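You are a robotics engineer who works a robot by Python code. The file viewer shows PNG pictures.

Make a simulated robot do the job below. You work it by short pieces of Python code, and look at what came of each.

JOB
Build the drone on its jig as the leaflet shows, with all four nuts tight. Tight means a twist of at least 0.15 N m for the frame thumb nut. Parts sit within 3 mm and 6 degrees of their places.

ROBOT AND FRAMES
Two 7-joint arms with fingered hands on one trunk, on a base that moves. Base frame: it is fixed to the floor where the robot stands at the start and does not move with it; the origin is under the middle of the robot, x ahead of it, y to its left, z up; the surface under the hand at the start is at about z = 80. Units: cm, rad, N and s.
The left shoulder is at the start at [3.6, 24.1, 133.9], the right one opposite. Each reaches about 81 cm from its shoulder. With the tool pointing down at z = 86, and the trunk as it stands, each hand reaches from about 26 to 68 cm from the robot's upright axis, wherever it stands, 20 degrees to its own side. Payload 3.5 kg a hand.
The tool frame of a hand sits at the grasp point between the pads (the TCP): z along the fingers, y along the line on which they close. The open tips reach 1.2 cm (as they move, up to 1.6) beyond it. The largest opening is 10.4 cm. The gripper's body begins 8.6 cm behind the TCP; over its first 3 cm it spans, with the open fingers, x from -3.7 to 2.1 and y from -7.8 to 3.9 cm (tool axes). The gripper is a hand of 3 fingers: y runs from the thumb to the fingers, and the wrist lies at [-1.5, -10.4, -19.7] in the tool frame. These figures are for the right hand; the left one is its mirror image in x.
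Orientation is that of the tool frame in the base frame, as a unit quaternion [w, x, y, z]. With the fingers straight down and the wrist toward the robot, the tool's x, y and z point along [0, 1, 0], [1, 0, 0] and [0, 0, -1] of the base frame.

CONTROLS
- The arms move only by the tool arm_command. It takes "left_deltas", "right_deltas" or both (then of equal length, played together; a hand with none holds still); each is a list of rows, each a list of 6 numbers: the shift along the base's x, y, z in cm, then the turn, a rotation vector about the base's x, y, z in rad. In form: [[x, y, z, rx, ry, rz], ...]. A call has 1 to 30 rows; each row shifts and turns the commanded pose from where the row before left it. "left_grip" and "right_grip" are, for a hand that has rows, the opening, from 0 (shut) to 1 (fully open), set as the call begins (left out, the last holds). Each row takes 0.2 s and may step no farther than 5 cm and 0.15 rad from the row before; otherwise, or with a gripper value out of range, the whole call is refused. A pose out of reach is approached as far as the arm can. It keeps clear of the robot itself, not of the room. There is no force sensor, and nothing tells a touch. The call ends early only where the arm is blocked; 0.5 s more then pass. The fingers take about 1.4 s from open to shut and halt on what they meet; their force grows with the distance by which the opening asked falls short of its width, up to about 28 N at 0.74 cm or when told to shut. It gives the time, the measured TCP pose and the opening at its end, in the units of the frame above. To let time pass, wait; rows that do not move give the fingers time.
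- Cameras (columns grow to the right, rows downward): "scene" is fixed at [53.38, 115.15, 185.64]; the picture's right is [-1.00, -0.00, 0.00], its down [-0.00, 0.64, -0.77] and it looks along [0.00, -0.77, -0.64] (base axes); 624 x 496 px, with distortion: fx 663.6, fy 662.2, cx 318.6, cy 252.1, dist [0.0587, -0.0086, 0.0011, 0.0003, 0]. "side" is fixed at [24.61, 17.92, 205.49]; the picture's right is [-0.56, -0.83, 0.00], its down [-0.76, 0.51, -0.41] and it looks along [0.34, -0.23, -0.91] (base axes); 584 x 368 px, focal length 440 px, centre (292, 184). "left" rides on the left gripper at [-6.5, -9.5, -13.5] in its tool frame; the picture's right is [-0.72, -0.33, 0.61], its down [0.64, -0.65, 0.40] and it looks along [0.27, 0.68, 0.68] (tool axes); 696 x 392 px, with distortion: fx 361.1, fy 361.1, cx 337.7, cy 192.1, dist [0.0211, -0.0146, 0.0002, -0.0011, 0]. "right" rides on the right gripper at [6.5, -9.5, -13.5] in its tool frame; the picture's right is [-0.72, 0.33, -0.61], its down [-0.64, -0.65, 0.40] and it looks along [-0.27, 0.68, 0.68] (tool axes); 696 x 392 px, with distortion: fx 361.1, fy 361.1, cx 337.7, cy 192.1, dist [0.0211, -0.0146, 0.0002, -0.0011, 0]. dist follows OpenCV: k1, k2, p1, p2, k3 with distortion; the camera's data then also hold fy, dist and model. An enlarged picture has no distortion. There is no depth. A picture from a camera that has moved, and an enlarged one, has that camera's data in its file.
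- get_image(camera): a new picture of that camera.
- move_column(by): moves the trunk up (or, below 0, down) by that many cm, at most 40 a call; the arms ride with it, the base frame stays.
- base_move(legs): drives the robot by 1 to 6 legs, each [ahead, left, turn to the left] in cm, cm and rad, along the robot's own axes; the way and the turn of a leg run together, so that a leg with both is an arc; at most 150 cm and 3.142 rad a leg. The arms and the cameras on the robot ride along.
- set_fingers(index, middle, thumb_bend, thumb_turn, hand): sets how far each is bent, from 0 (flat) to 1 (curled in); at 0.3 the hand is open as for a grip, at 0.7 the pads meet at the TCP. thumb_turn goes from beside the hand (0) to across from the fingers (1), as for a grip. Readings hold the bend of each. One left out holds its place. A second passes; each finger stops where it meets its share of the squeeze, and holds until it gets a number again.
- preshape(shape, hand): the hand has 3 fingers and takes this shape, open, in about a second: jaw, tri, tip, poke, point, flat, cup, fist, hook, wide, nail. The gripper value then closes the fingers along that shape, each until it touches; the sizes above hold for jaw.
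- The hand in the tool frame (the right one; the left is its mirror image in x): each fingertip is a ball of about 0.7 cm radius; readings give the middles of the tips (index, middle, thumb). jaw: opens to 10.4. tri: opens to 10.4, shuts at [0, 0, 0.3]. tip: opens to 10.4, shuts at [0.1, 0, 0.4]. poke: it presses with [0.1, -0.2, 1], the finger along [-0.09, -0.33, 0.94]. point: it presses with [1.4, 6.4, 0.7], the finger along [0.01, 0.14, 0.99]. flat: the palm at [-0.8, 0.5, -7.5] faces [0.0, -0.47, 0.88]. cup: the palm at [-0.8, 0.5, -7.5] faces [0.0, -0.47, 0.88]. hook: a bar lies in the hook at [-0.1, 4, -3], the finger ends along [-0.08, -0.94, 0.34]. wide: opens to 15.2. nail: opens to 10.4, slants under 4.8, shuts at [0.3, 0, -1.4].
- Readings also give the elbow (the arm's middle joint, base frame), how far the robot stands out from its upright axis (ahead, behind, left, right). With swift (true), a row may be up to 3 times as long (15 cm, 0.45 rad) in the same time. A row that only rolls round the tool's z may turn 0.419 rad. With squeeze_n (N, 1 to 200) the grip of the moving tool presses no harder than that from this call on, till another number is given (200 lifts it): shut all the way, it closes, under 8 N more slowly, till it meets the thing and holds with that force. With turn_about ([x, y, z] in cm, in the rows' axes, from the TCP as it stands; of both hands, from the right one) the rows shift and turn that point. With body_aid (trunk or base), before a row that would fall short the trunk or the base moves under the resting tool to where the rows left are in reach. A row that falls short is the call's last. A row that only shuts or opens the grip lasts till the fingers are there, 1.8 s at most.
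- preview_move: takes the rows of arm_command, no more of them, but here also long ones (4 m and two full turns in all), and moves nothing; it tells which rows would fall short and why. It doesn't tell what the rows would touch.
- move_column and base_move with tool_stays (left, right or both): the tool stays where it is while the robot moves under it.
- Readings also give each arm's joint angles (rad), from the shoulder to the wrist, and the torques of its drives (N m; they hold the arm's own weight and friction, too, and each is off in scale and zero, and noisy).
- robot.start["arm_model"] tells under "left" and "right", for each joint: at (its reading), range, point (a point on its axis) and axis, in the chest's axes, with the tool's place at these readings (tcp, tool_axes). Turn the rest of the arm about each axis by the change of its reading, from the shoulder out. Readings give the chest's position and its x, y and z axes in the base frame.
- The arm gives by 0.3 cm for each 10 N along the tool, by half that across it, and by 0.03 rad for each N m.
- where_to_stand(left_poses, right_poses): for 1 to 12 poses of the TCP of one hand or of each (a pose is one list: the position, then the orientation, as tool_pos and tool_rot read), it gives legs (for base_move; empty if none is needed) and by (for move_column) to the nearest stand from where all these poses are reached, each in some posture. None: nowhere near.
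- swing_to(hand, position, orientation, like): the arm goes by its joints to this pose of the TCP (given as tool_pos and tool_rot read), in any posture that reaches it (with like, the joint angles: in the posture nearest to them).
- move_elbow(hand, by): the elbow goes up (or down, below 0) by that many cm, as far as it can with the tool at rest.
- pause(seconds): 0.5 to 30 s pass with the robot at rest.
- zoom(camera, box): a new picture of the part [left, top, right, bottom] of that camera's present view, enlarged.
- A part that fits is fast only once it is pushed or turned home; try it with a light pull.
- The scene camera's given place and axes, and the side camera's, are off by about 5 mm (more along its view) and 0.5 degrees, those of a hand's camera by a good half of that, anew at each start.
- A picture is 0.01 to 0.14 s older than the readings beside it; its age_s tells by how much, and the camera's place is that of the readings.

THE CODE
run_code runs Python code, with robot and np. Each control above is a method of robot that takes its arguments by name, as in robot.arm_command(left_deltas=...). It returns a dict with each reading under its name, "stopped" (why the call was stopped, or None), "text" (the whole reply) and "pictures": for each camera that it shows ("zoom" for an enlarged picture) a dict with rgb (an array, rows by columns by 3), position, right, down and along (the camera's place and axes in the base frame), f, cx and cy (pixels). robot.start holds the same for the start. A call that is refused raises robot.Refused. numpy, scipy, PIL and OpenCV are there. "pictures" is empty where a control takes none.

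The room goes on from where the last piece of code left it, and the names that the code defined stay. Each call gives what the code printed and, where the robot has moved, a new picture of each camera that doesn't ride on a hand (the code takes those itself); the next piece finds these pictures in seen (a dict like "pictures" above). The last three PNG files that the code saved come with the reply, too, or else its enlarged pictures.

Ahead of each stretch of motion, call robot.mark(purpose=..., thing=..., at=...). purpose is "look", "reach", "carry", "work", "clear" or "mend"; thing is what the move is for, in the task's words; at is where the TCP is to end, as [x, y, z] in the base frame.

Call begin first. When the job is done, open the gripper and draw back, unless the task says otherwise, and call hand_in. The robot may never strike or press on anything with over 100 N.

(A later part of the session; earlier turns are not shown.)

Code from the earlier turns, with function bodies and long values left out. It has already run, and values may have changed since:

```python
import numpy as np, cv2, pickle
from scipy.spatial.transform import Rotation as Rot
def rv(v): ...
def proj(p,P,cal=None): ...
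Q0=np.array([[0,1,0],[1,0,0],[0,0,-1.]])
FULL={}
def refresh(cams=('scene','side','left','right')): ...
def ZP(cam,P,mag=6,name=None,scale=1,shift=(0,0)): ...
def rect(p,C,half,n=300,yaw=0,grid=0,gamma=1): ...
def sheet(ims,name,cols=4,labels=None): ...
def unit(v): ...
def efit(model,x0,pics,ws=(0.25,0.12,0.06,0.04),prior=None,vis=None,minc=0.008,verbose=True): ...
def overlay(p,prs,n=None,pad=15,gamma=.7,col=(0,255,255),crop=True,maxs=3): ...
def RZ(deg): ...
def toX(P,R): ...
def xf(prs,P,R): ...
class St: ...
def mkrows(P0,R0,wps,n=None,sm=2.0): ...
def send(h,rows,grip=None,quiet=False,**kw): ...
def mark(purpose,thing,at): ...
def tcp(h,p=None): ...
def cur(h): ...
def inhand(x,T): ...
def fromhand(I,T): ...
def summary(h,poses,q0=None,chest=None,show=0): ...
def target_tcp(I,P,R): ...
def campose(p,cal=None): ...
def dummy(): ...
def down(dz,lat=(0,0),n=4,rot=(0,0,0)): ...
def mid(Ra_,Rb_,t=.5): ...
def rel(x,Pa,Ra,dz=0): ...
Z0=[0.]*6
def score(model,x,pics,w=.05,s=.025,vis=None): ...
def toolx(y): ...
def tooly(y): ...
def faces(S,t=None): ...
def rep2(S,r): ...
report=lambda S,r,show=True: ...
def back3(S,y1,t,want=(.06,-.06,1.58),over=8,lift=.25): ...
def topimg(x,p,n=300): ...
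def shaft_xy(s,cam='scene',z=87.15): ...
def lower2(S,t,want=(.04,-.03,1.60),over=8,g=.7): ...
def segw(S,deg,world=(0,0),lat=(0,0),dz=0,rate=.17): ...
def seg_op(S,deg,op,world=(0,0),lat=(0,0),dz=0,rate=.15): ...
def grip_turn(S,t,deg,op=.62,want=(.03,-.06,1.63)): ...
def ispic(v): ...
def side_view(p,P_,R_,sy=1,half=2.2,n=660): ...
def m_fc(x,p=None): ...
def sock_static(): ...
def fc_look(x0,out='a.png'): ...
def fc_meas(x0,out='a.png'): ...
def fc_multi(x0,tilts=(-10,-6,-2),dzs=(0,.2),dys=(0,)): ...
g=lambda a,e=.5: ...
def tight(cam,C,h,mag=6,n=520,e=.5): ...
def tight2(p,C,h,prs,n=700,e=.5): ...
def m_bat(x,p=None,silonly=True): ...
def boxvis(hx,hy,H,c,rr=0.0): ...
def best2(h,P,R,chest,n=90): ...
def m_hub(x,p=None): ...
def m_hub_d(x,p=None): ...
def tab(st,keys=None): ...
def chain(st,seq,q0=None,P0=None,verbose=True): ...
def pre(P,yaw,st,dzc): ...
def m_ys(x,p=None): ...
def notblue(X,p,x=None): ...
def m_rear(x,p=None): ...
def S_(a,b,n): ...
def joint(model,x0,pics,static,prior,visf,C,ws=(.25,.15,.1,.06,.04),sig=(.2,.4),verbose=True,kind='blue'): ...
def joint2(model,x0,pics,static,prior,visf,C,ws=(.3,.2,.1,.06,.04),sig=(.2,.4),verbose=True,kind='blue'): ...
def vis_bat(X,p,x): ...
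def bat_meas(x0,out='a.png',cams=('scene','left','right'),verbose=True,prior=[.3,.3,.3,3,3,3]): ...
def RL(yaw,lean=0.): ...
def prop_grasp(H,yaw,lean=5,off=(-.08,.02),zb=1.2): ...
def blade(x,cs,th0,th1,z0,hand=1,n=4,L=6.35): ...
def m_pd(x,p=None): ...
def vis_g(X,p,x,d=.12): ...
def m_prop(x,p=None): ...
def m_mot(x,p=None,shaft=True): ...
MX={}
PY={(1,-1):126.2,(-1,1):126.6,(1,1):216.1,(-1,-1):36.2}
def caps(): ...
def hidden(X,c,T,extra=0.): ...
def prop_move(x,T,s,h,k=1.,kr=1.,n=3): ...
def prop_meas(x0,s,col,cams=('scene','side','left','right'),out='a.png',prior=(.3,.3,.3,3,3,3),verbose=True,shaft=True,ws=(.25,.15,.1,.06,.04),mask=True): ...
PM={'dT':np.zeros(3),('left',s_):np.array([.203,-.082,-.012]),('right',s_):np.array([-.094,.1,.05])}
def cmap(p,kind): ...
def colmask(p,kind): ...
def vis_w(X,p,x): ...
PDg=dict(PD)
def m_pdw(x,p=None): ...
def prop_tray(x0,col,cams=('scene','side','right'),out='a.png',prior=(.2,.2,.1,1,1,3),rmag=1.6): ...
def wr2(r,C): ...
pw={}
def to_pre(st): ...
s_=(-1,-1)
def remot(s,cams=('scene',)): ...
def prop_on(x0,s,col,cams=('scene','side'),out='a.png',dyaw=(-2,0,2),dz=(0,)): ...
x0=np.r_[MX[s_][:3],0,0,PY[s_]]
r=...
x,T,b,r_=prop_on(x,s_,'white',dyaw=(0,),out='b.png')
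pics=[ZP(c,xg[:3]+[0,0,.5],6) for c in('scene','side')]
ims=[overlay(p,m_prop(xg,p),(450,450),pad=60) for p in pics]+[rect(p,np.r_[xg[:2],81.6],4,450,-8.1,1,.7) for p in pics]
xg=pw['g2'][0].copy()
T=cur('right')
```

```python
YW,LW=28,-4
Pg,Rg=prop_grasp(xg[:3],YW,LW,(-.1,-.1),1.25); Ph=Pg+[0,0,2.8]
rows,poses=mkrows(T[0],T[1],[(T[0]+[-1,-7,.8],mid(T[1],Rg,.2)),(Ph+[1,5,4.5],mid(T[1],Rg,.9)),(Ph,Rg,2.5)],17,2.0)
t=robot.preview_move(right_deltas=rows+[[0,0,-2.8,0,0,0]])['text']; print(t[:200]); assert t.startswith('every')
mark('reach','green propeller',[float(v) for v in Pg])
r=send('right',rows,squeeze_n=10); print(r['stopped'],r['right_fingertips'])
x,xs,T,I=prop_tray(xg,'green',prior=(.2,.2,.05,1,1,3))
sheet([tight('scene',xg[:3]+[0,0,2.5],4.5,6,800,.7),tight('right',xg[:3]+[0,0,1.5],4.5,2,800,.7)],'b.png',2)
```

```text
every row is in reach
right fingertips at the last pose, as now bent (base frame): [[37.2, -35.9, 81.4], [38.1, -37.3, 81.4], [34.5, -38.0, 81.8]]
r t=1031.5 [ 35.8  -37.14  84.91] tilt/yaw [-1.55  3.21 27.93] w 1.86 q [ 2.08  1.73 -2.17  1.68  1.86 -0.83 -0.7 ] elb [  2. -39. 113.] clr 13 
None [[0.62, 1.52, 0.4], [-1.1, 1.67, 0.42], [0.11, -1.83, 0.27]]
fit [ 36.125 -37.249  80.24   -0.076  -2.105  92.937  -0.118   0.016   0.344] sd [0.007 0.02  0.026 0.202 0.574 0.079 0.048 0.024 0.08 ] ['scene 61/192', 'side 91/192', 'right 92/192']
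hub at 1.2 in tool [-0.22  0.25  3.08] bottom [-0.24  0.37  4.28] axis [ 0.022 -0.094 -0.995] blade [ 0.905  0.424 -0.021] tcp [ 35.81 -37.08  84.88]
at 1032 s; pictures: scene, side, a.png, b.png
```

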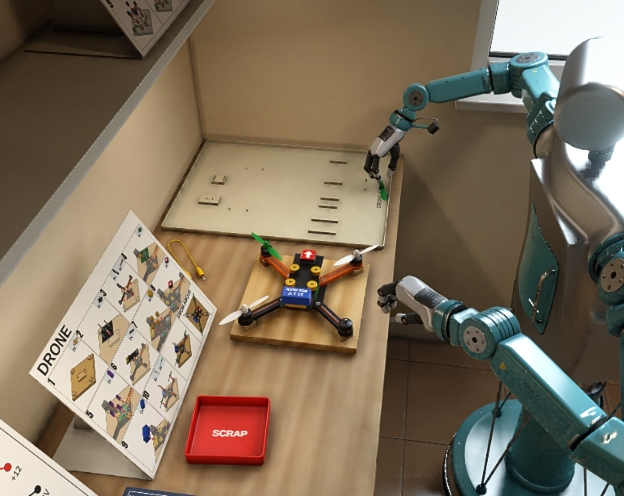

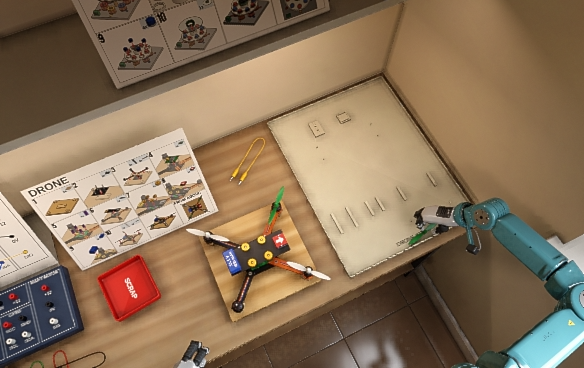

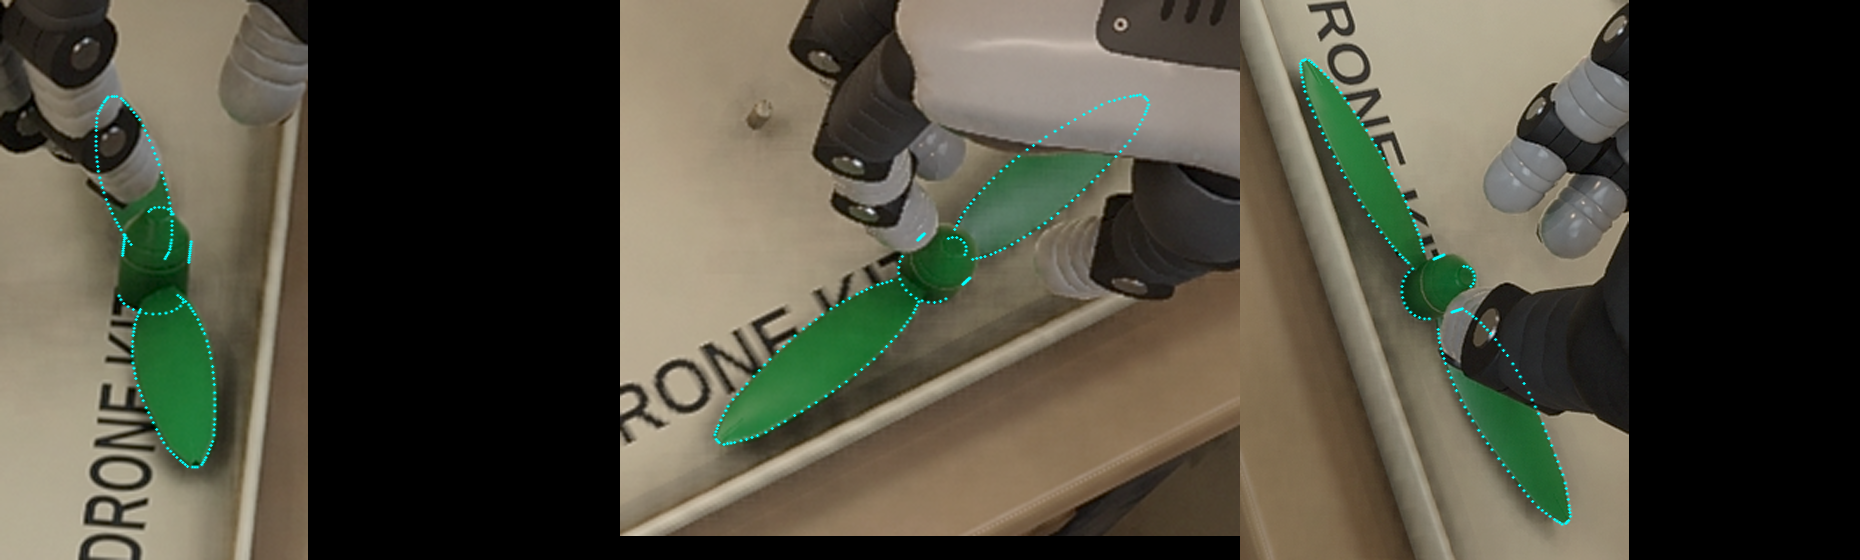

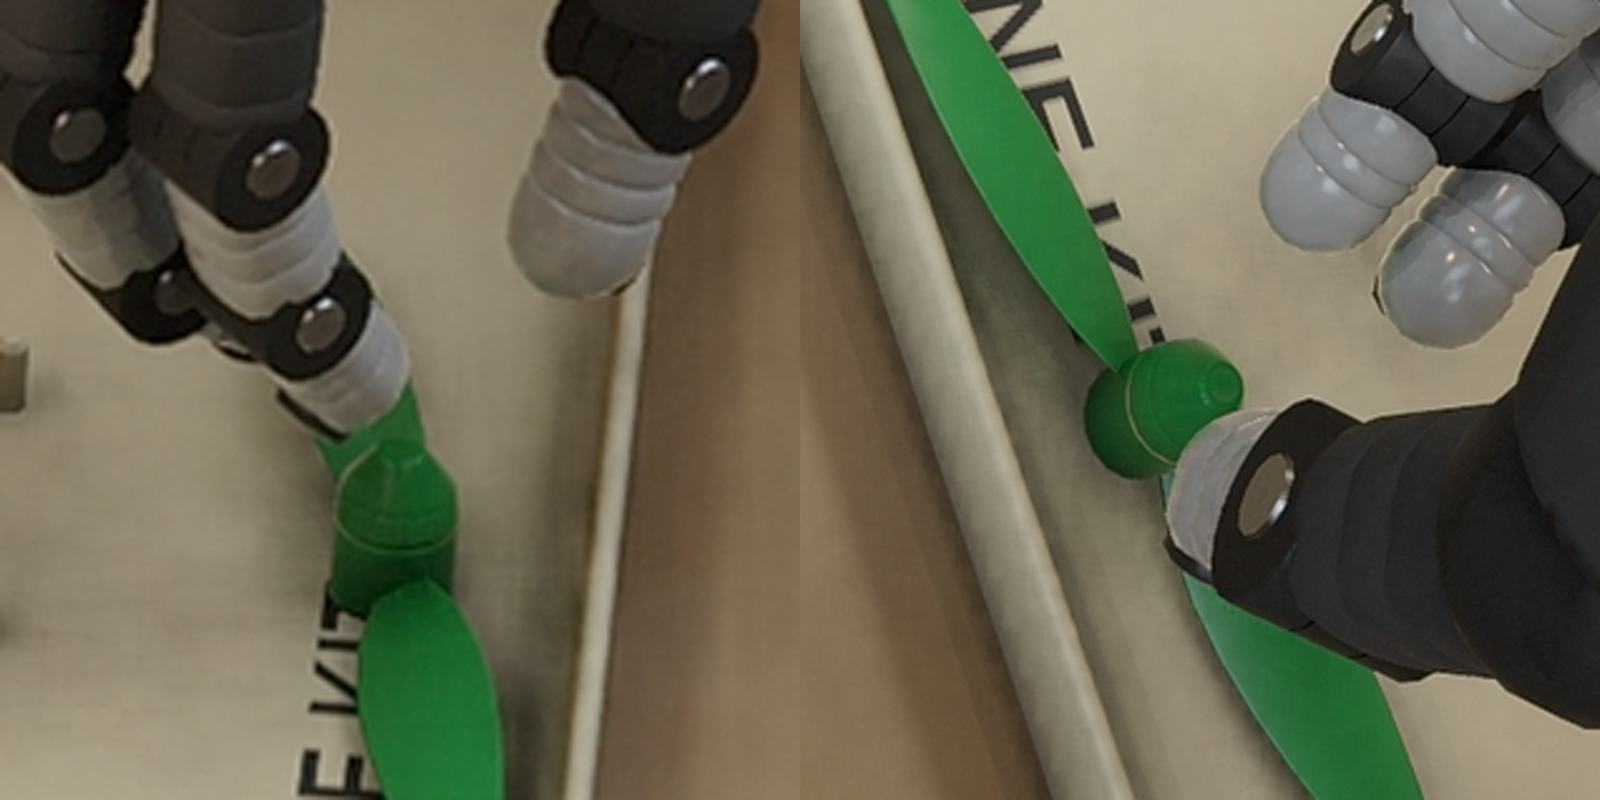

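```python
YW,LW=33,-3.5
xr=xs[-1].copy(); xr[2]=80.4
Pg,Rg=prop_grasp(xr[:3],YW,LW,(-.1,-.02),1.28); d=Pg+[0,0,1.2]-T[0]; rot=Rot.from_matrix(Rg@T[1].T).as_rotvec(); print(d,np.degrees(rot))
d[:2]*=.8
r=send('right',[[float(v) for v in np.r_[d[:2]*a,d[2]*k,rot*a]] for a,k in((.5,.2),(.4,.45),(.1,.35))],0.148); print(r['right_fingertips'])
x,xs,T,I=prop_tray(xg,'green',prior=(.1,.1,.03,.5,.5,2))
def tipsov(c,C,h,mag):
    p=ZP(c,C,mag); Tt=cur('right'); pr=[('circ',Tt[0]+Tt[1]@np.array(t),unit(campose(p)[1]-C),.72,24) for t in St.r['right_fingertips']]
    return overlay(p,pr+m_prop(x,p)[:3],(620,620),pad=70)
sheet([tipsov('scene',xg[:3]+[0,0,2],4,6),tipsov('side',xg[:3]+[0,0,2],4,6),tight('right',xg[:3]+[0,0,1.5],4,2,620,.7)],'b.png',3)
```

```text
[ 0.173 -0.049 -1.65 ] [-0.109 -0.177  4.932]
r t=1032.5 [ 36.15 -37.09  83.11] tilt/yaw [-2.36  3.11 32.97] w 1.63 q [ 2.02  1.66 -2.21  1.61  2.   -0.78 -0.88] elb [  4. -39. 113.] clr 14 
[[0.63, 1.52, 0.32], [-1.1, 1.49, 0.41], [-0.03, -1.56, 0.24]]
fit [ 36.118 -37.244  80.277  -0.387  -1.691  92.92   -0.17   -0.056   0.194] sd [0.006 0.021 0.019 0.124 0.42  0.08  0.044 0.024 0.067] ['scene 82/192', 'side 77/192', 'right 85/192']
hub at 1.2 in tool [ 0.03 -0.12  1.44] bottom [ 0.   -0.01  2.63] axis [ 0.02  -0.089 -0.996] blade [ 0.866  0.5   -0.027] tcp [ 36.1  -37.19  83.1 ]
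at 1033 s; pictures: scene, side, a.png, b.png
```

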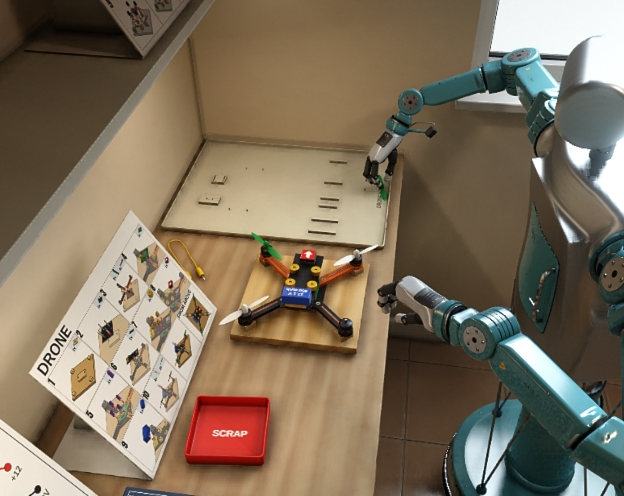

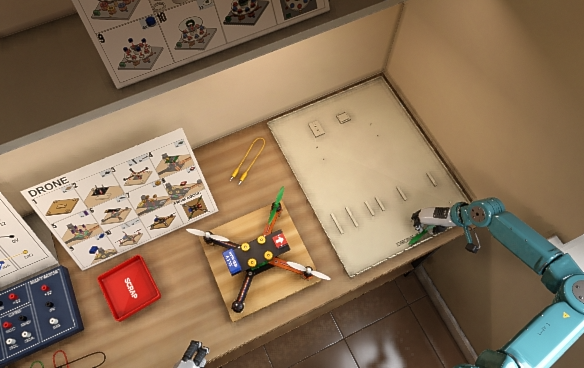

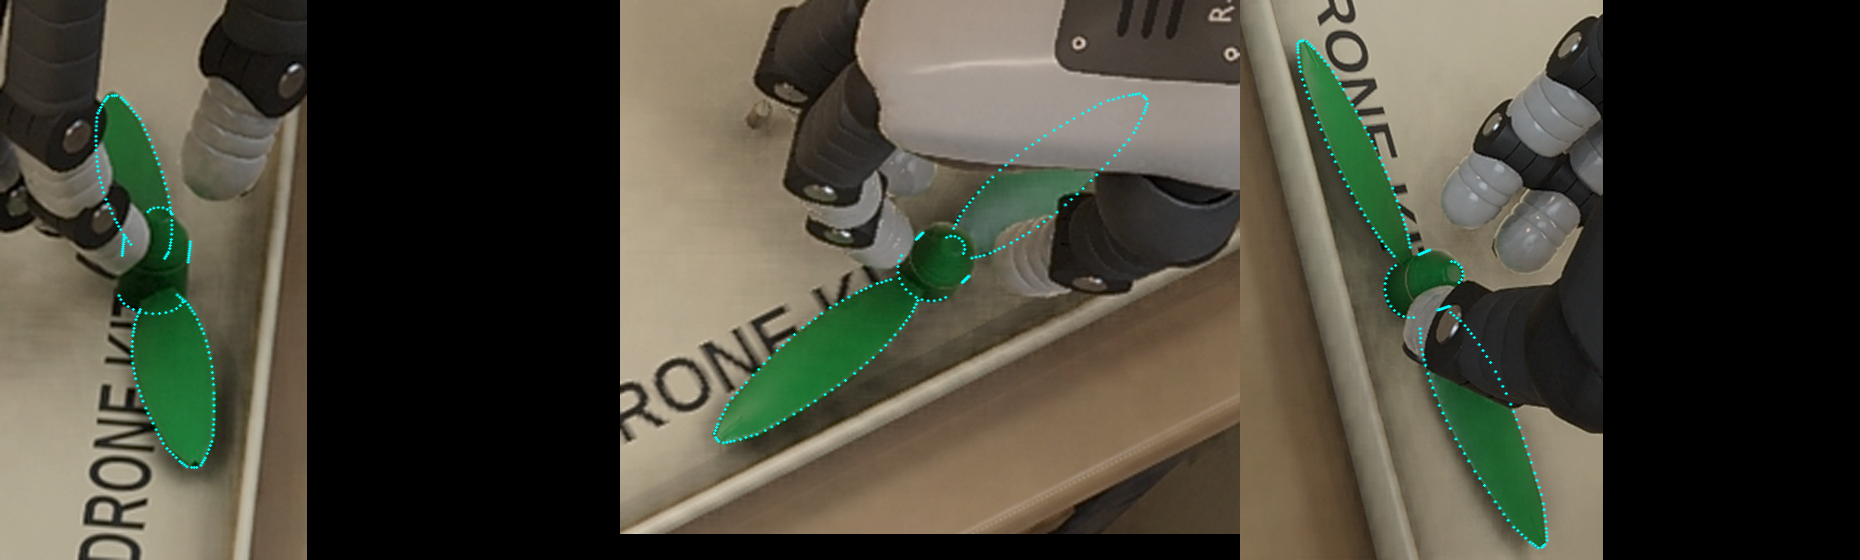

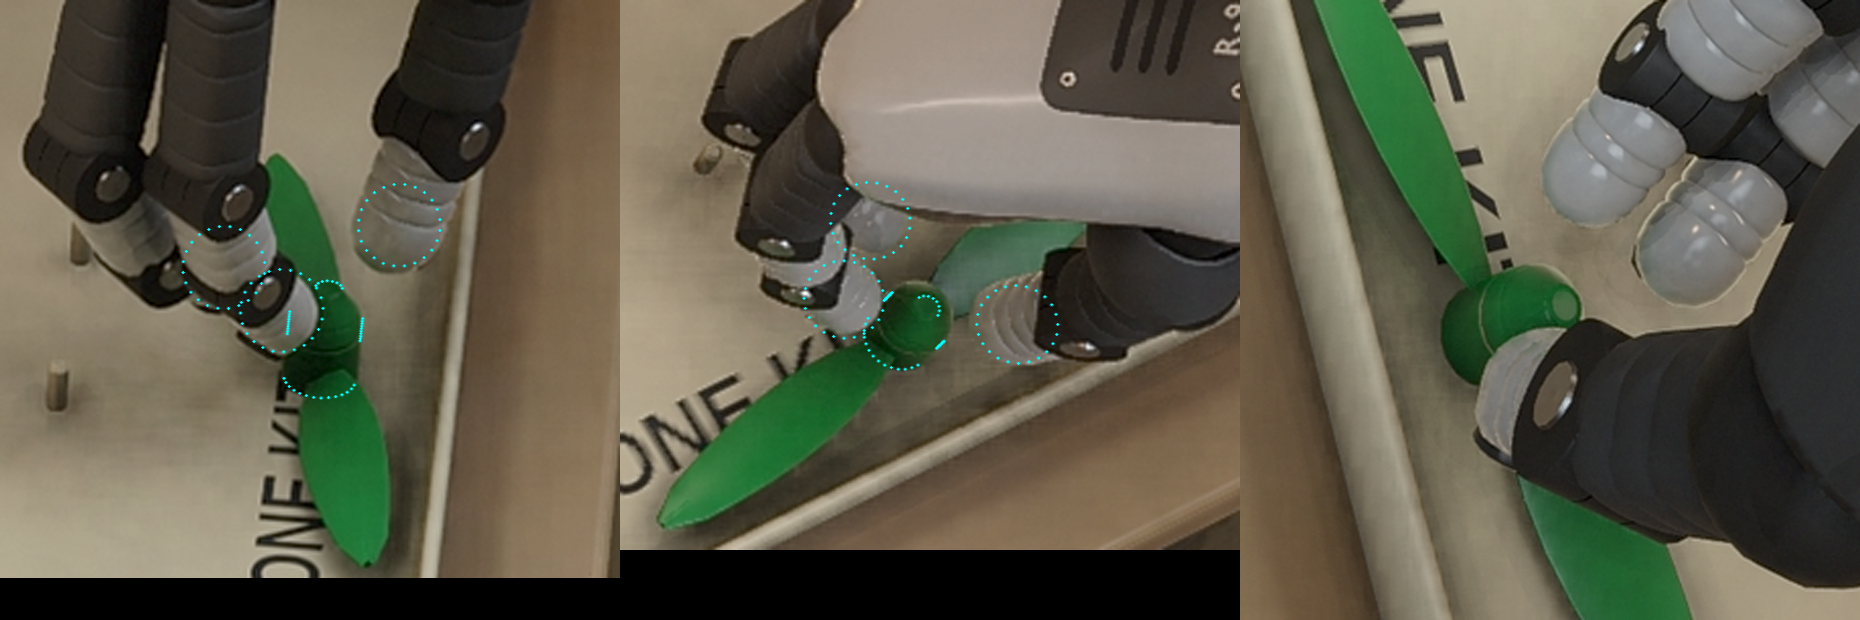

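```python
lat=.1*toolx(YW)-.04*tooly(YW)
r=down(1.08,lat[:2],3); print(r['right_fingertips']); w=wr2(r,xg[:3]+[0,0,1.2])
x,xs,T,I=prop_tray(xg,'green',prior=(.1,.1,.03,2,2,4),out=None)
sheet([tipsov('scene',xg[:3]+[0,0,2],4,6),tipsov('side',xg[:3]+[0,0,2],4,6),tight('right',xg[:3]+[0,0,1.5],4,2,620,.7)],'b.png',3)
```

```text
r t=1033.4 [ 36.16 -37.06  82.11] tilt/yaw [-2.3   3.21 32.97] w 1.67 q [ 2.    1.64 -2.23  1.6   2.03 -0.74 -0.91] elb [  4. -39. 113.] clr 14 
[[0.63, 1.52, 0.32], [-1.1, 1.49, 0.41], [-0.03, -1.56, 0.24]]
   F world [-0.3 -0.4  0.6] sd [0.6 0.5 1.1]
fit [ 36.115 -37.232  80.279  -0.431  -1.532  93.007  -0.116  -0.132   0.201] sd [0.006 0.023 0.02  0.135 0.485 0.081 0.043 0.025 0.063] ['scene 94/192', 'side 78/192', 'right 72/192']
hub at 1.2 in tool [-0.02 -0.15  0.42] bottom [-0.04 -0.05  1.61] axis [ 0.02  -0.086 -0.996] blade [ 0.866  0.499 -0.026] tcp [ 36.1  -37.24  82.09]
at 1033 s; pictures: scene, side, b.png
```

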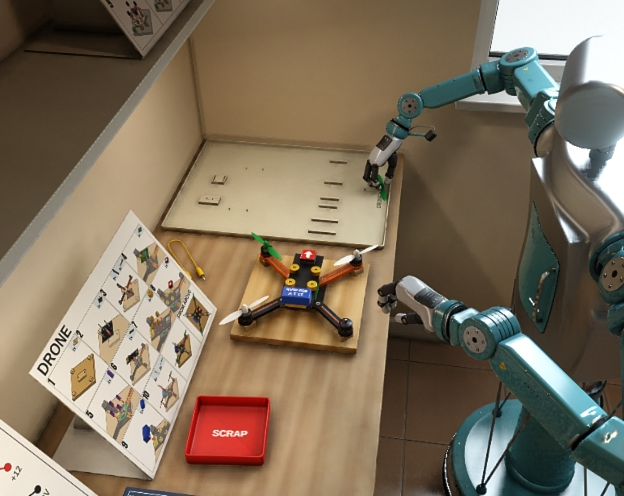

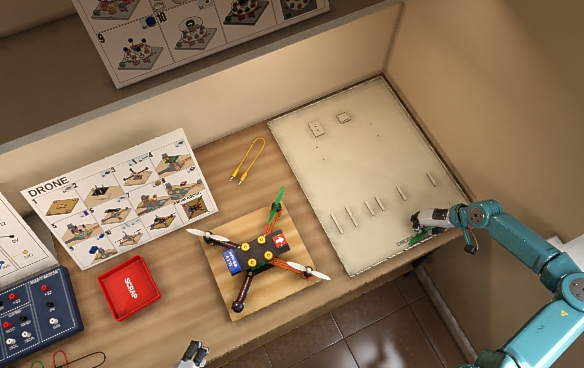

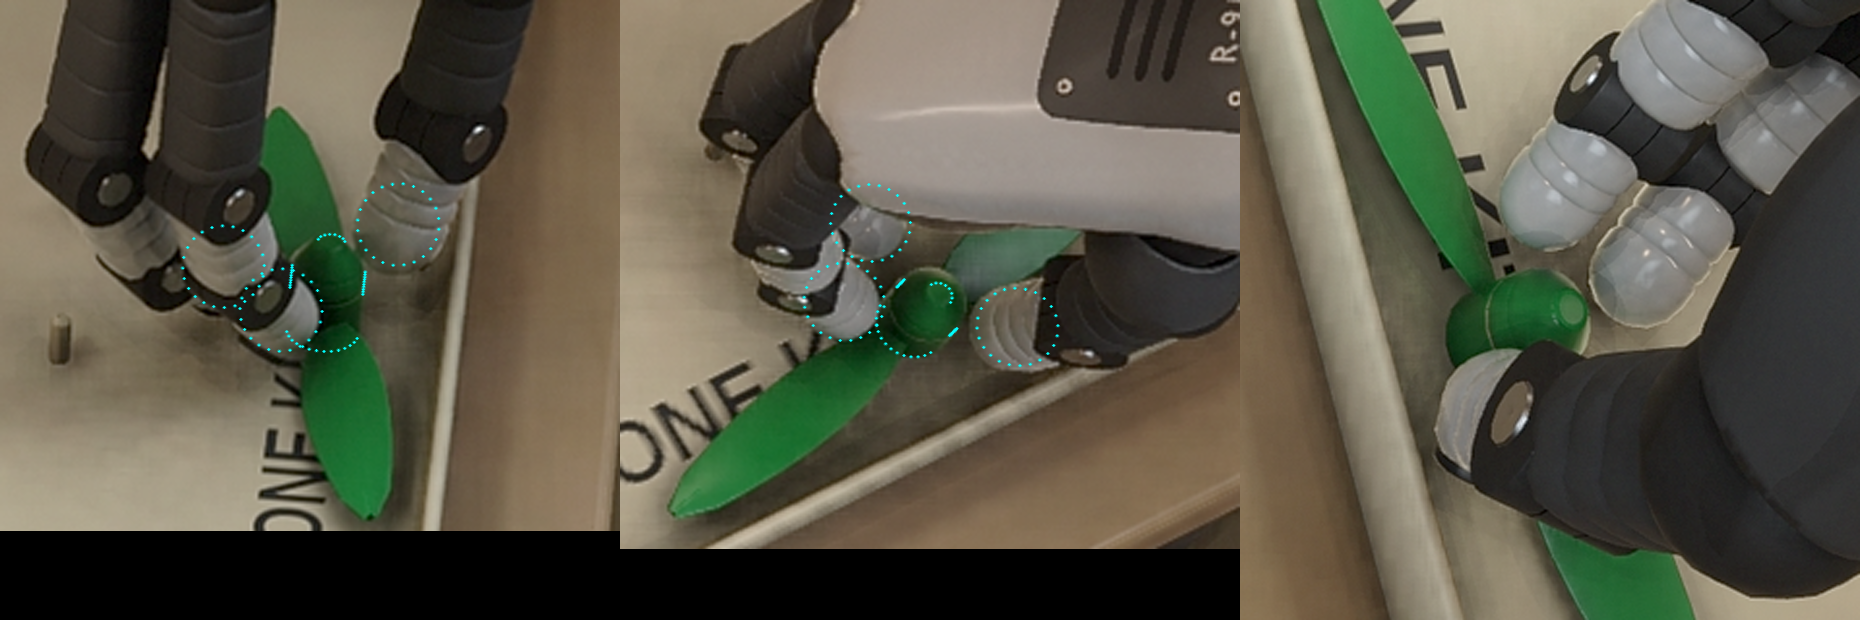

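```python
lat=.06*toolx(YW)-.06*tooly(YW)
r=down(.14,lat[:2],1)
r=send('right',[Z0]*4,0.0,squeeze_n=10); print(r['right_fingertips'],r['right_width'])
x,xs,T,I=prop_tray(xg,'green',prior=(.2,.2,.1,4,4,6))
```

```text
r t=1034.0 [ 35.99 -37.03  81.97] tilt/yaw [-2.36  3.11 32.97] w 1.67 q [ 2.    1.64 -2.23  1.6   2.03 -0.73 -0.91] elb [  4. -39. 113.] clr 14 
r t=1035.4 [ 36.   -37.03  81.97] tilt/yaw [-2.36  3.11 32.97] w 0.67 q [ 2.    1.64 -2.23  1.6   2.03 -0.73 -0.91] elb [  4. -39. 113.] clr 14 
[[0.73, 1.0, 0.39], [-1.02, 0.9, 0.41], [0.02, -1.14, 0.25]] 0.67
fit [ 36.159 -37.311  80.338  -3.833   1.7    98.982  -0.15   -0.092   0.394] sd [0.008 0.022 0.023 0.172 0.484 0.087 0.088 0.024 0.116] ['scene 68/192', 'side 79/192', 'right 60/192']
hub at 1.2 in tool [-0.09 -0.1   0.09] bottom [-0.13 -0.1   1.29] axis [ 0.038 -0.004 -0.999] blade [0.912 0.409 0.033] tcp [ 36.09 -37.19  82.01]
at 1035 s; pictures: scene, side, a.png
```

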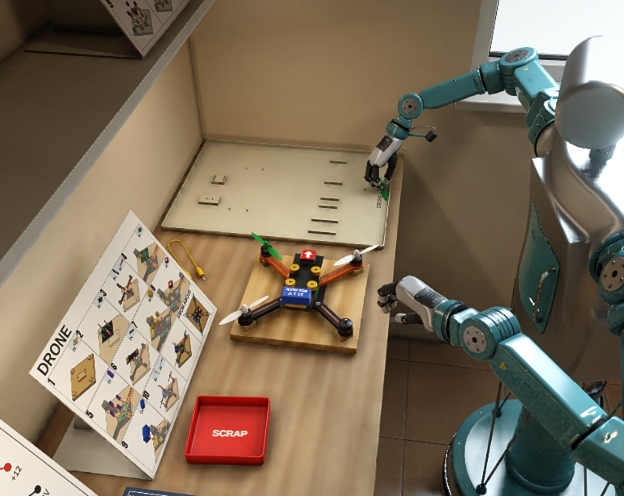

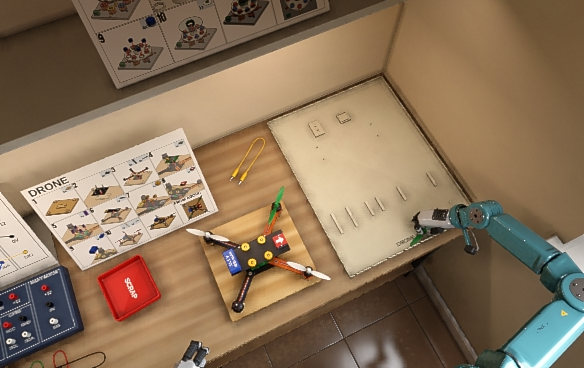

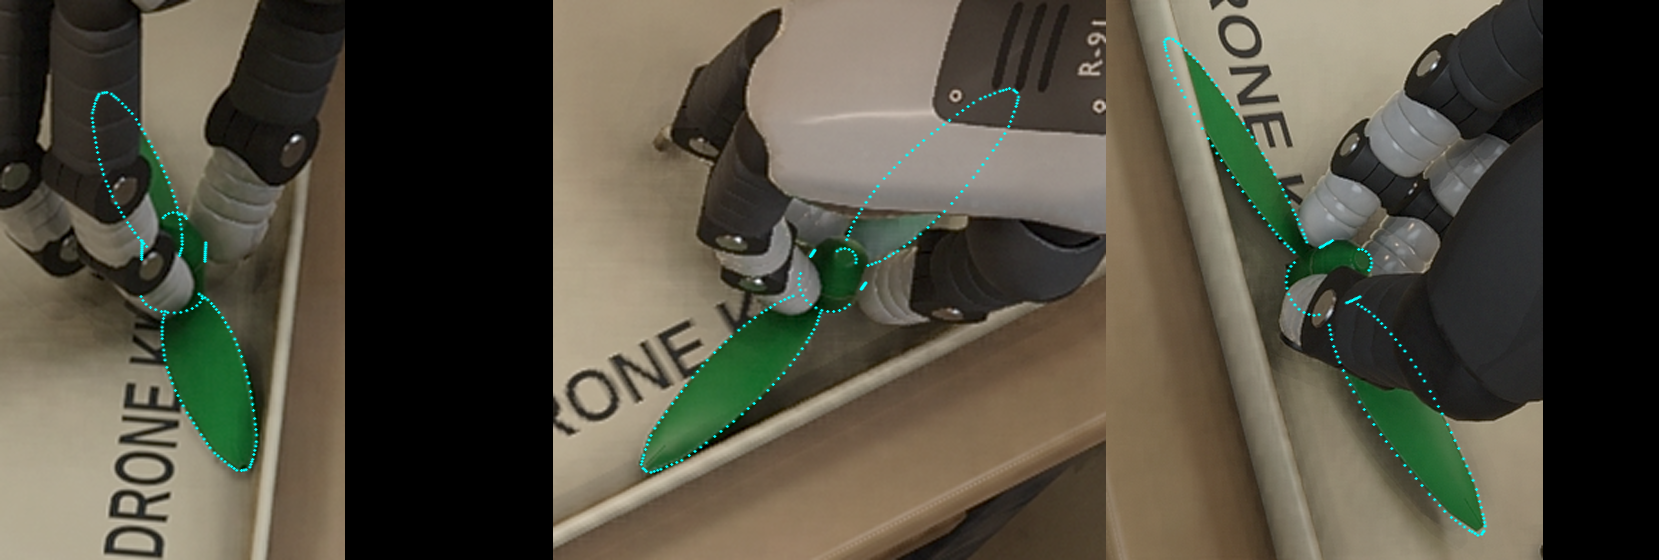

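```python
mark('carry','green propeller',[48.0,19.5,87.8])
r=send('right',[[0,0,.3,0,0,0],[0,0,.55,0,0,0],[.1,0,.8,0,0,0],[.3,.2,1.3,0,0,0],[.3,.3,1.0,0,0,0]]); print(r['right_fingertips'],r['right_width'])
I0=(np.array([-.13,-.05,1.6]),I[1]); T=cur('right'); x,xs,T,I=prop_tray(fromhand(I0,T),'green',prior=(.3,.3,.3,5,5,6))
```

```text
r t=1036.8 [ 36.75 -36.68  85.59] tilt/yaw [-2.36  3.11 32.97] w 0.54 q [ 2.02  1.67 -2.12  1.64  1.94 -0.85 -0.8 ] elb [  3. -39. 113.] clr 14 
[[0.73, 1.0, 0.39], [-1.02, 0.9, 0.41], [0.02, -1.14, 0.25]] 0.54
fit [ 36.747 -36.739  83.998  -2.172   3.063 102.21   -0.119  -0.192   0.265] sd [0.01  0.023 0.024 0.232 0.445 0.132 0.04  0.028 0.061] ['scene 87/192', 'side 64/192', 'right 78/192']
hub at 1.2 in tool [-0.14  0.    0.25] bottom [-0.14  0.01  1.45] axis [-0.    -0.004 -1.   ] blade [ 0.934  0.356 -0.001] tcp [ 36.63 -36.76  85.71]
at 1037 s; pictures: scene, side, a.png
```

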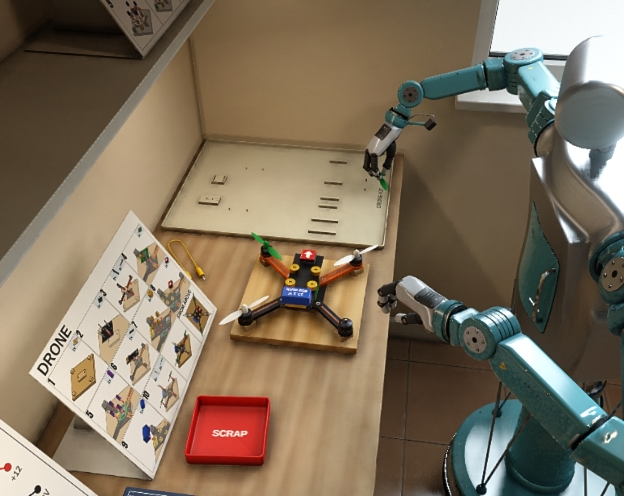

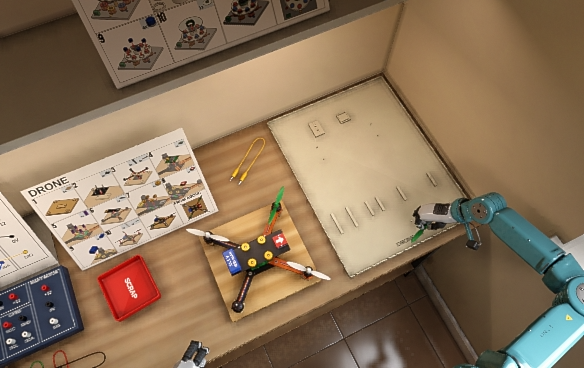

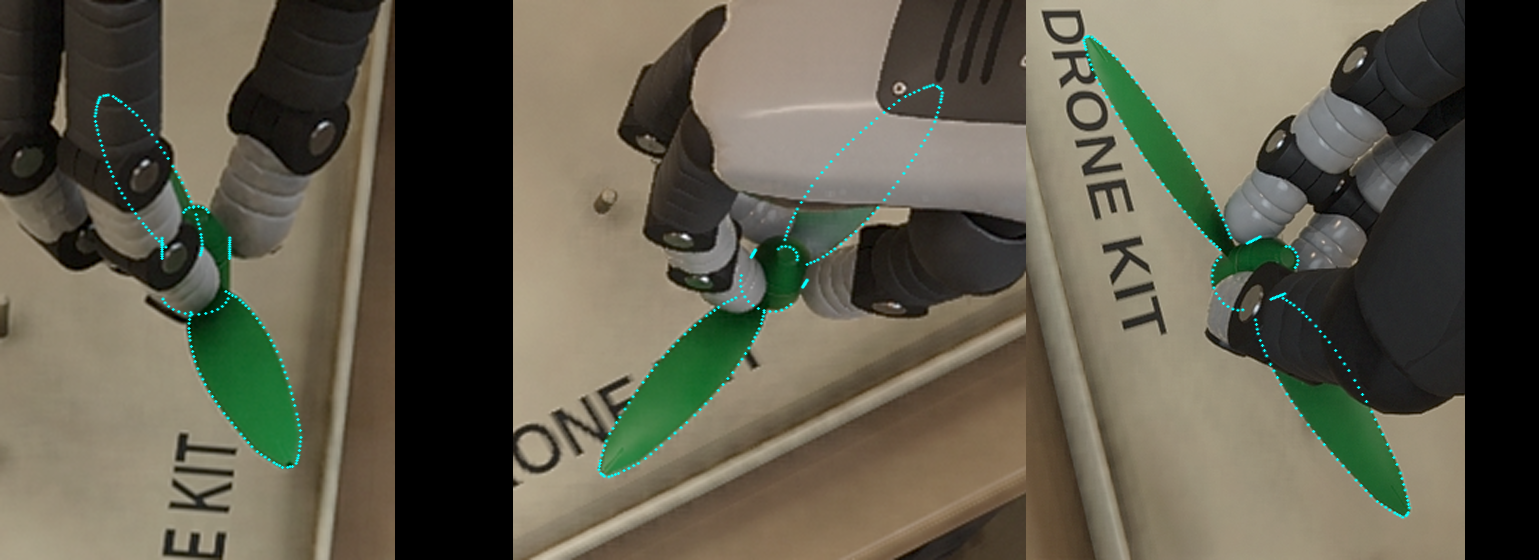

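```python
IP=(np.array([-.14,.02,1.55]),I[1]); s_=(-1,1); remot(s_,('scene','side')); PY[s_]=126.2
Ph,Rh=target_tcp(IP,MX[s_][:3]+[0,0,2.0],RZ(PY[s_])); T=cur('right'); print(Ph,toX(Ph,Rh@Q0.T)[3:])
rows,poses=mkrows(T[0],T[1],[(T[0]+[2,7,6.5],mid(T[1],Rh,.12)),(Ph+[-1,-6,3.3],mid(T[1],Rh,.95)),(Ph,Rh,2.5)],None,2.0)
s=summary('right',poses); print(len(rows)); print(np.array([p for p,_ in poses]).round(1)[::2])
t=robot.preview_move(right_deltas=rows)['text']; print(t[:200]); assert t.startswith('every')
r=send('right',rows); print(r['right_fingertips'],r['stopped'])
PM['dT']=np.zeros(3)
x,T,b,r_=prop_meas(fromhand(IP,cur('right')),s_,'green',prior=(.3,.3,.3,4,4,4))
```

```text
motor moved [-0.034  0.035  0.     0.     0.    -0.022]
[47.913 19.65  89.85 ] [-0.187  0.121 57.065]
minElbZ 113 roomElb 13.4 roomWr 14.4 chest 22.5 jm [0.9 0.7 0.5 0.4 0.9 1.  2.2] err 0.000 maxstep 0.13 end [ 1.86  0.27 -1.91  1.59  1.41 -0.66  0.45] [ 33. -15. 118.]
18
[[ 36.8 -36.   86.4]
 [ 38.3 -30.8  90.9]
 [ 39.9 -23.2  92.4]
 [ 41.4 -15.2  92.5]
 [ 42.9  -7.1  92.7]
 [ 44.5   0.9  92.9]
 [ 46.    9.   93. ]
 [ 47.2  15.4  92.2]
 [ 47.8  19.1  90.2]]
every row is in reach
right fingertips at the last pose, as now bent (base frame): [[48.0, 21.0, 89.6], [49.5, 20.0, 89.6], [47.5, 18.9, 89.7]]
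r t=1040.8 [48.21 19.83 90.06] tilt/yaw [-0.22  0.07 56.76] w 0.7 q [ 1.81  0.27 -1.84  1.58  1.37 -0.72  0.44] elb [ 33. -15. 117.] clr 31 
[[0.73, 1.0, 0.39], [-1.03, 0.8, 0.31], [-0.04, -1.05, 0.26]] None
fit [ 48.342  19.73   88.747  -1.834   0.349 127.017  -0.194   0.179  -0.145  -0.94   -0.696  -0.333  -0.057  -0.007   0.044   0.625   0.474   0.011] sd [0.015 0.017 0.028 0.512 0.681 0.113 0.152 0.127 0.145 0.404 0.354 0.196 0.05  0.021 0.079 0.455 0.531 0.427] ['scene 20/192', 'side 47/192', 'left 77/192', 'right 5/192', 'left 37/102', 'right 73/102']
off [0.304 0.144] height 2.45 tilt x,y, yaw [-1.83  0.35  0.82]
in hand: bottom [-0.29  0.12  1.28] axis [-0.002  0.022 -1.   ] blade [0.941 0.339 0.006]
at 1041 s; pictures: scene, side, a.png
```

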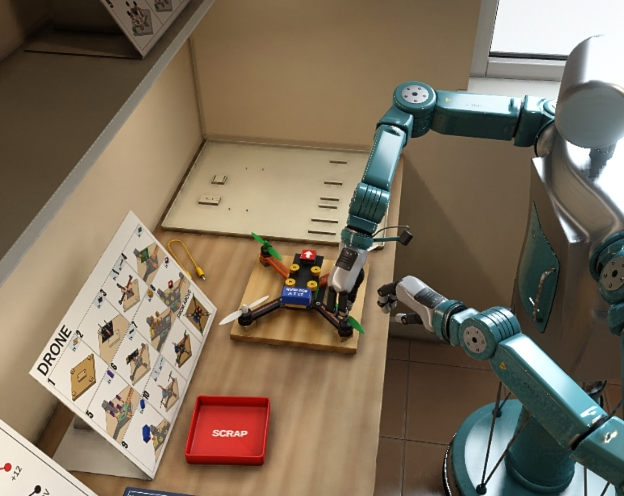

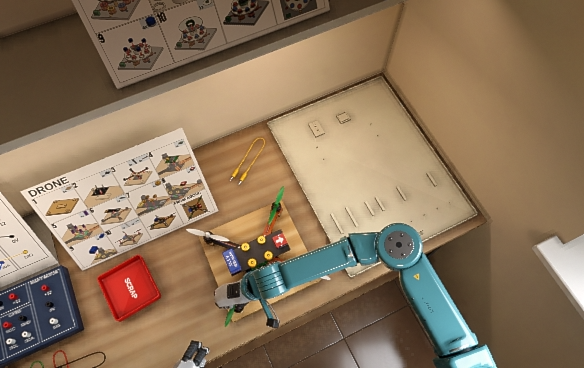

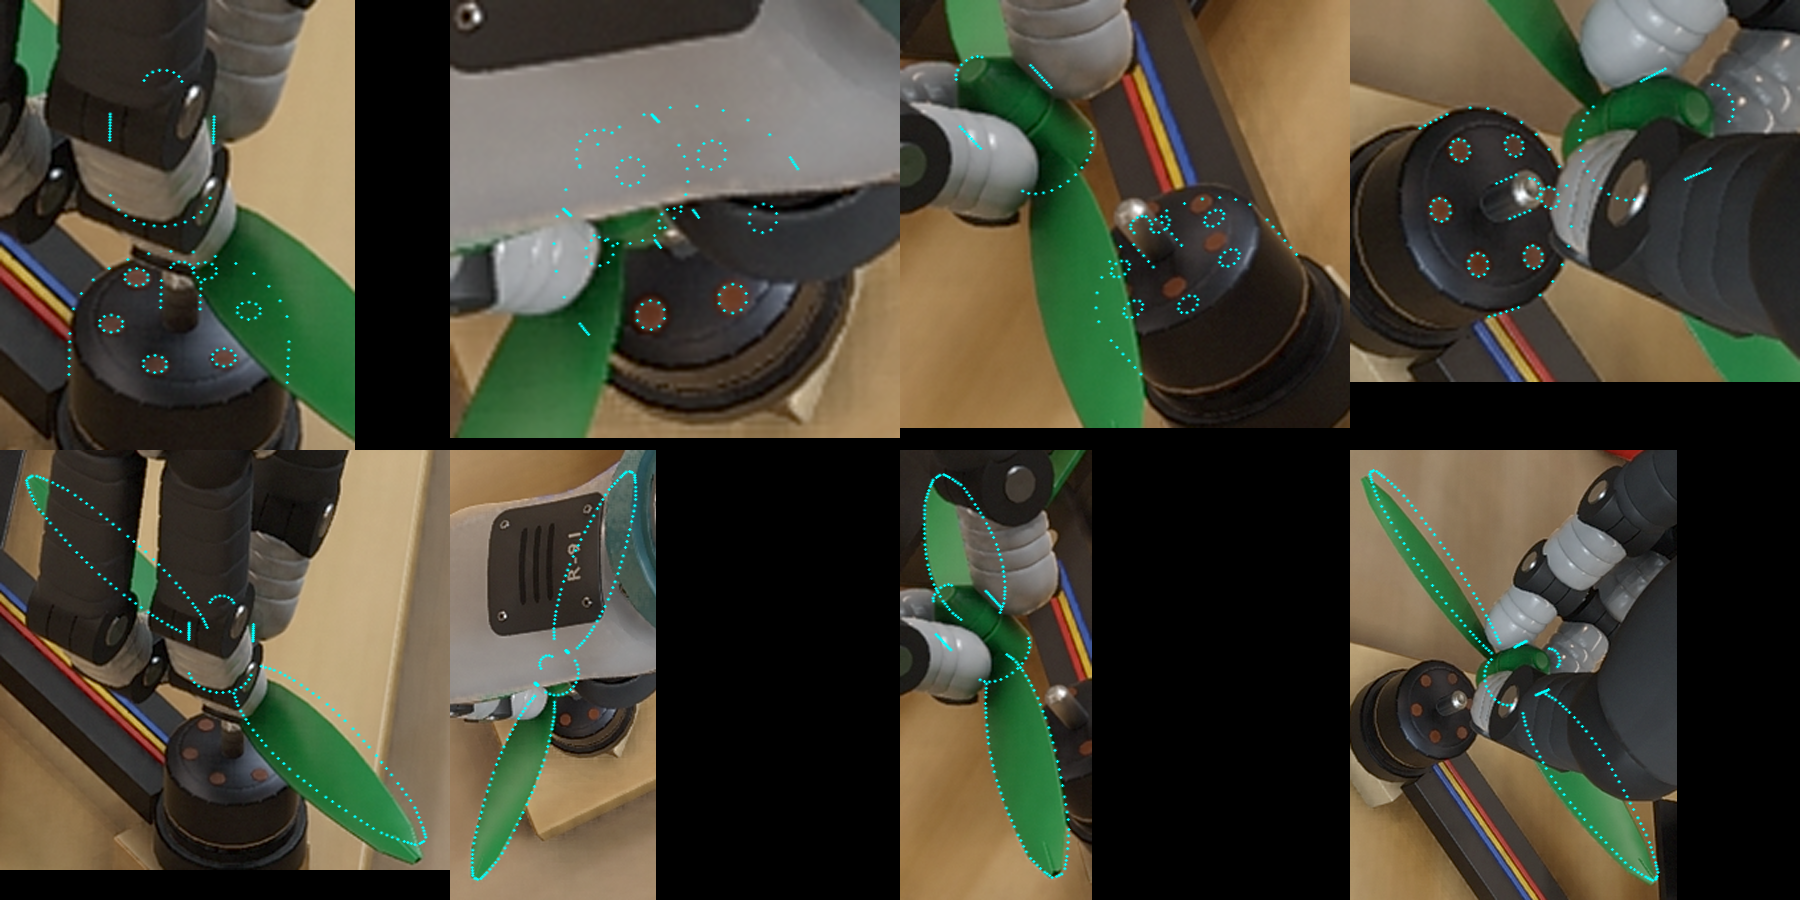

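```python
def prop_meas2(x0,s,col,cams=('scene','side','left','right'),out='a.png',prior=(.2,.2,.2,3,3,3),shaft=True,ws=(.25,.15,.1,.06,.04),I=None):
    refresh(cams); C=MX[s][:3]; T0=tcp('right',FULL['right'])
    pics=[ZP(c,C+[0,0,.8],{'right':1.5,'left':5 if s[0]>0 else 3}.get(c,6)) for c in cams]; fr=[c for c in('left','right') if c in cams]; cm=[cmap(p,col) for p in pics]; Tw=[T0[0]+PM['dT'],T0[1]]
    def tf(y,p):
        if p['cam'] not in fr: return np.zeros(3),np.eye(3)
        i=6+6*fr.index(p['cam']); R=rv(np.radians(y[i+3:i+6])); return C+y[i:i+3]-R@C,R
    def full(y,p): return xf(m_prop(y[:6],p) if p.get('part') else m_mot(MX[s],p,shaft),*tf(y,p))
    def vis(X,p,y):
        t,R=tf(y,p); Tc=T0 if p['cam']=='right' else (t+R@Tw[0],R@Tw[1]); ok=~hidden(X,campose(p)[1],Tc)
        if p.get('part'): return ok&(vis_g if col=='green' else vis_w)(X,p,y[:6])
        u=proj(p,X).astype(int); m=cv2.dilate(colmask(p,col).astype(np.uint8),np.ones((9,9),np.uint8)); H,W=m.shape
        return ok&(m[np.clip(u[:,1],0,H-1),np.clip(u[:,0],0,W-1)]==0)
    y0=np.r_[x0[:6],np.zeros(6*len(fr))]
    for k,c in enumerate(fr):
        p=pics[cams.index(c)]; Rc=campose(p)[0]; cand=[]; pr=np.zeros(len(y0)); pr[6+6*k:9+6*k]=.1
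        for a in(-.24,-.12,0,.12,.24):
            for b in(-.24,-.12,0,.12,.24):
                y=y0.copy(); y[6+6*k:9+6*k]=Rc[:,0]*a+Rc[:,1]*b; cand.append((score(full,y,[p],.09,.05),y))
        cand.sort(key=lambda c:-c[0]); c2=[]
        for _,y in cand[:5]:
            y=efit(full,y,[p],ws=(.12,.07,.04),prior=list(pr),vis=vis,verbose=False); c2.append((score(full,y,[p],.05,.02),y))
        y0=max(c2,key=lambda c:c[0])[1]
    t,R=tf(y0,pics[cams.index('right')]); T=(R.T@(T0[0]-t),R.T@T0[1]); Tw[0]=T[0]
    if I is not None: y0[:6]=fromhand(I,T)
    y=efit(full,y0,cm+[p for p in pics if p['cam'] in fr],ws=ws,prior=list(prior)+([.12]*3+[.4]*3)*len(fr),vis=vis); x=y[:6]
    if out: sheet([overlay(p,xf(m_prop(x,p)[:3]+m_mot(MX[s],p,shaft),*tf(y,p)),(450,450),pad=25,maxs=6) for p in pics]+[overlay(p,xf(m_prop(x,p),*tf(y,p)),(450,450),pad=15) for p in pics],out,len(pics))
    b,r_=rel(x,C,RZ(PY[s])); t,R=tf(y,pics[cams.index('right')]); T=(R.T@(T0[0]-t),R.T@T0[1]); PM['dT']=T[0]-T0[0]; I=inhand(x,T); print('in hand: bottom',I[0].round(2),'axis',I[1][:,2].round(3),'blade',I[1][:,0].round(3))
    return x,T,b,r_
x,T,b,r_=prop_meas2(x,s_,'green',I=IP)
```

```text
fit [ 48.337  19.746  88.438  -3.231   0.478 126.299  -0.099   0.106   0.093  -0.055  -0.595   0.196  -0.068  -0.01    0.056   0.659  -0.148   0.427] sd [0.01  0.017 0.015 0.375 0.472 0.119 0.1   0.082 0.093 0.289 0.357 0.198 0.03  0.014 0.048 0.446 0.385 0.357] ['scene 65/192', 'side 56/192', 'left 73/192', 'right 75/192', 'left 45/102', 'right 75/102']
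off [0.299 0.16 ] height 2.14 tilt x,y, yaw [-3.23  0.48  0.1 ]
in hand: bottom [-0.24  0.12  1.57] axis [ 0.019  0.037 -0.999] blade [0.939 0.344 0.031]
at 1041 s; pictures: a.png
```

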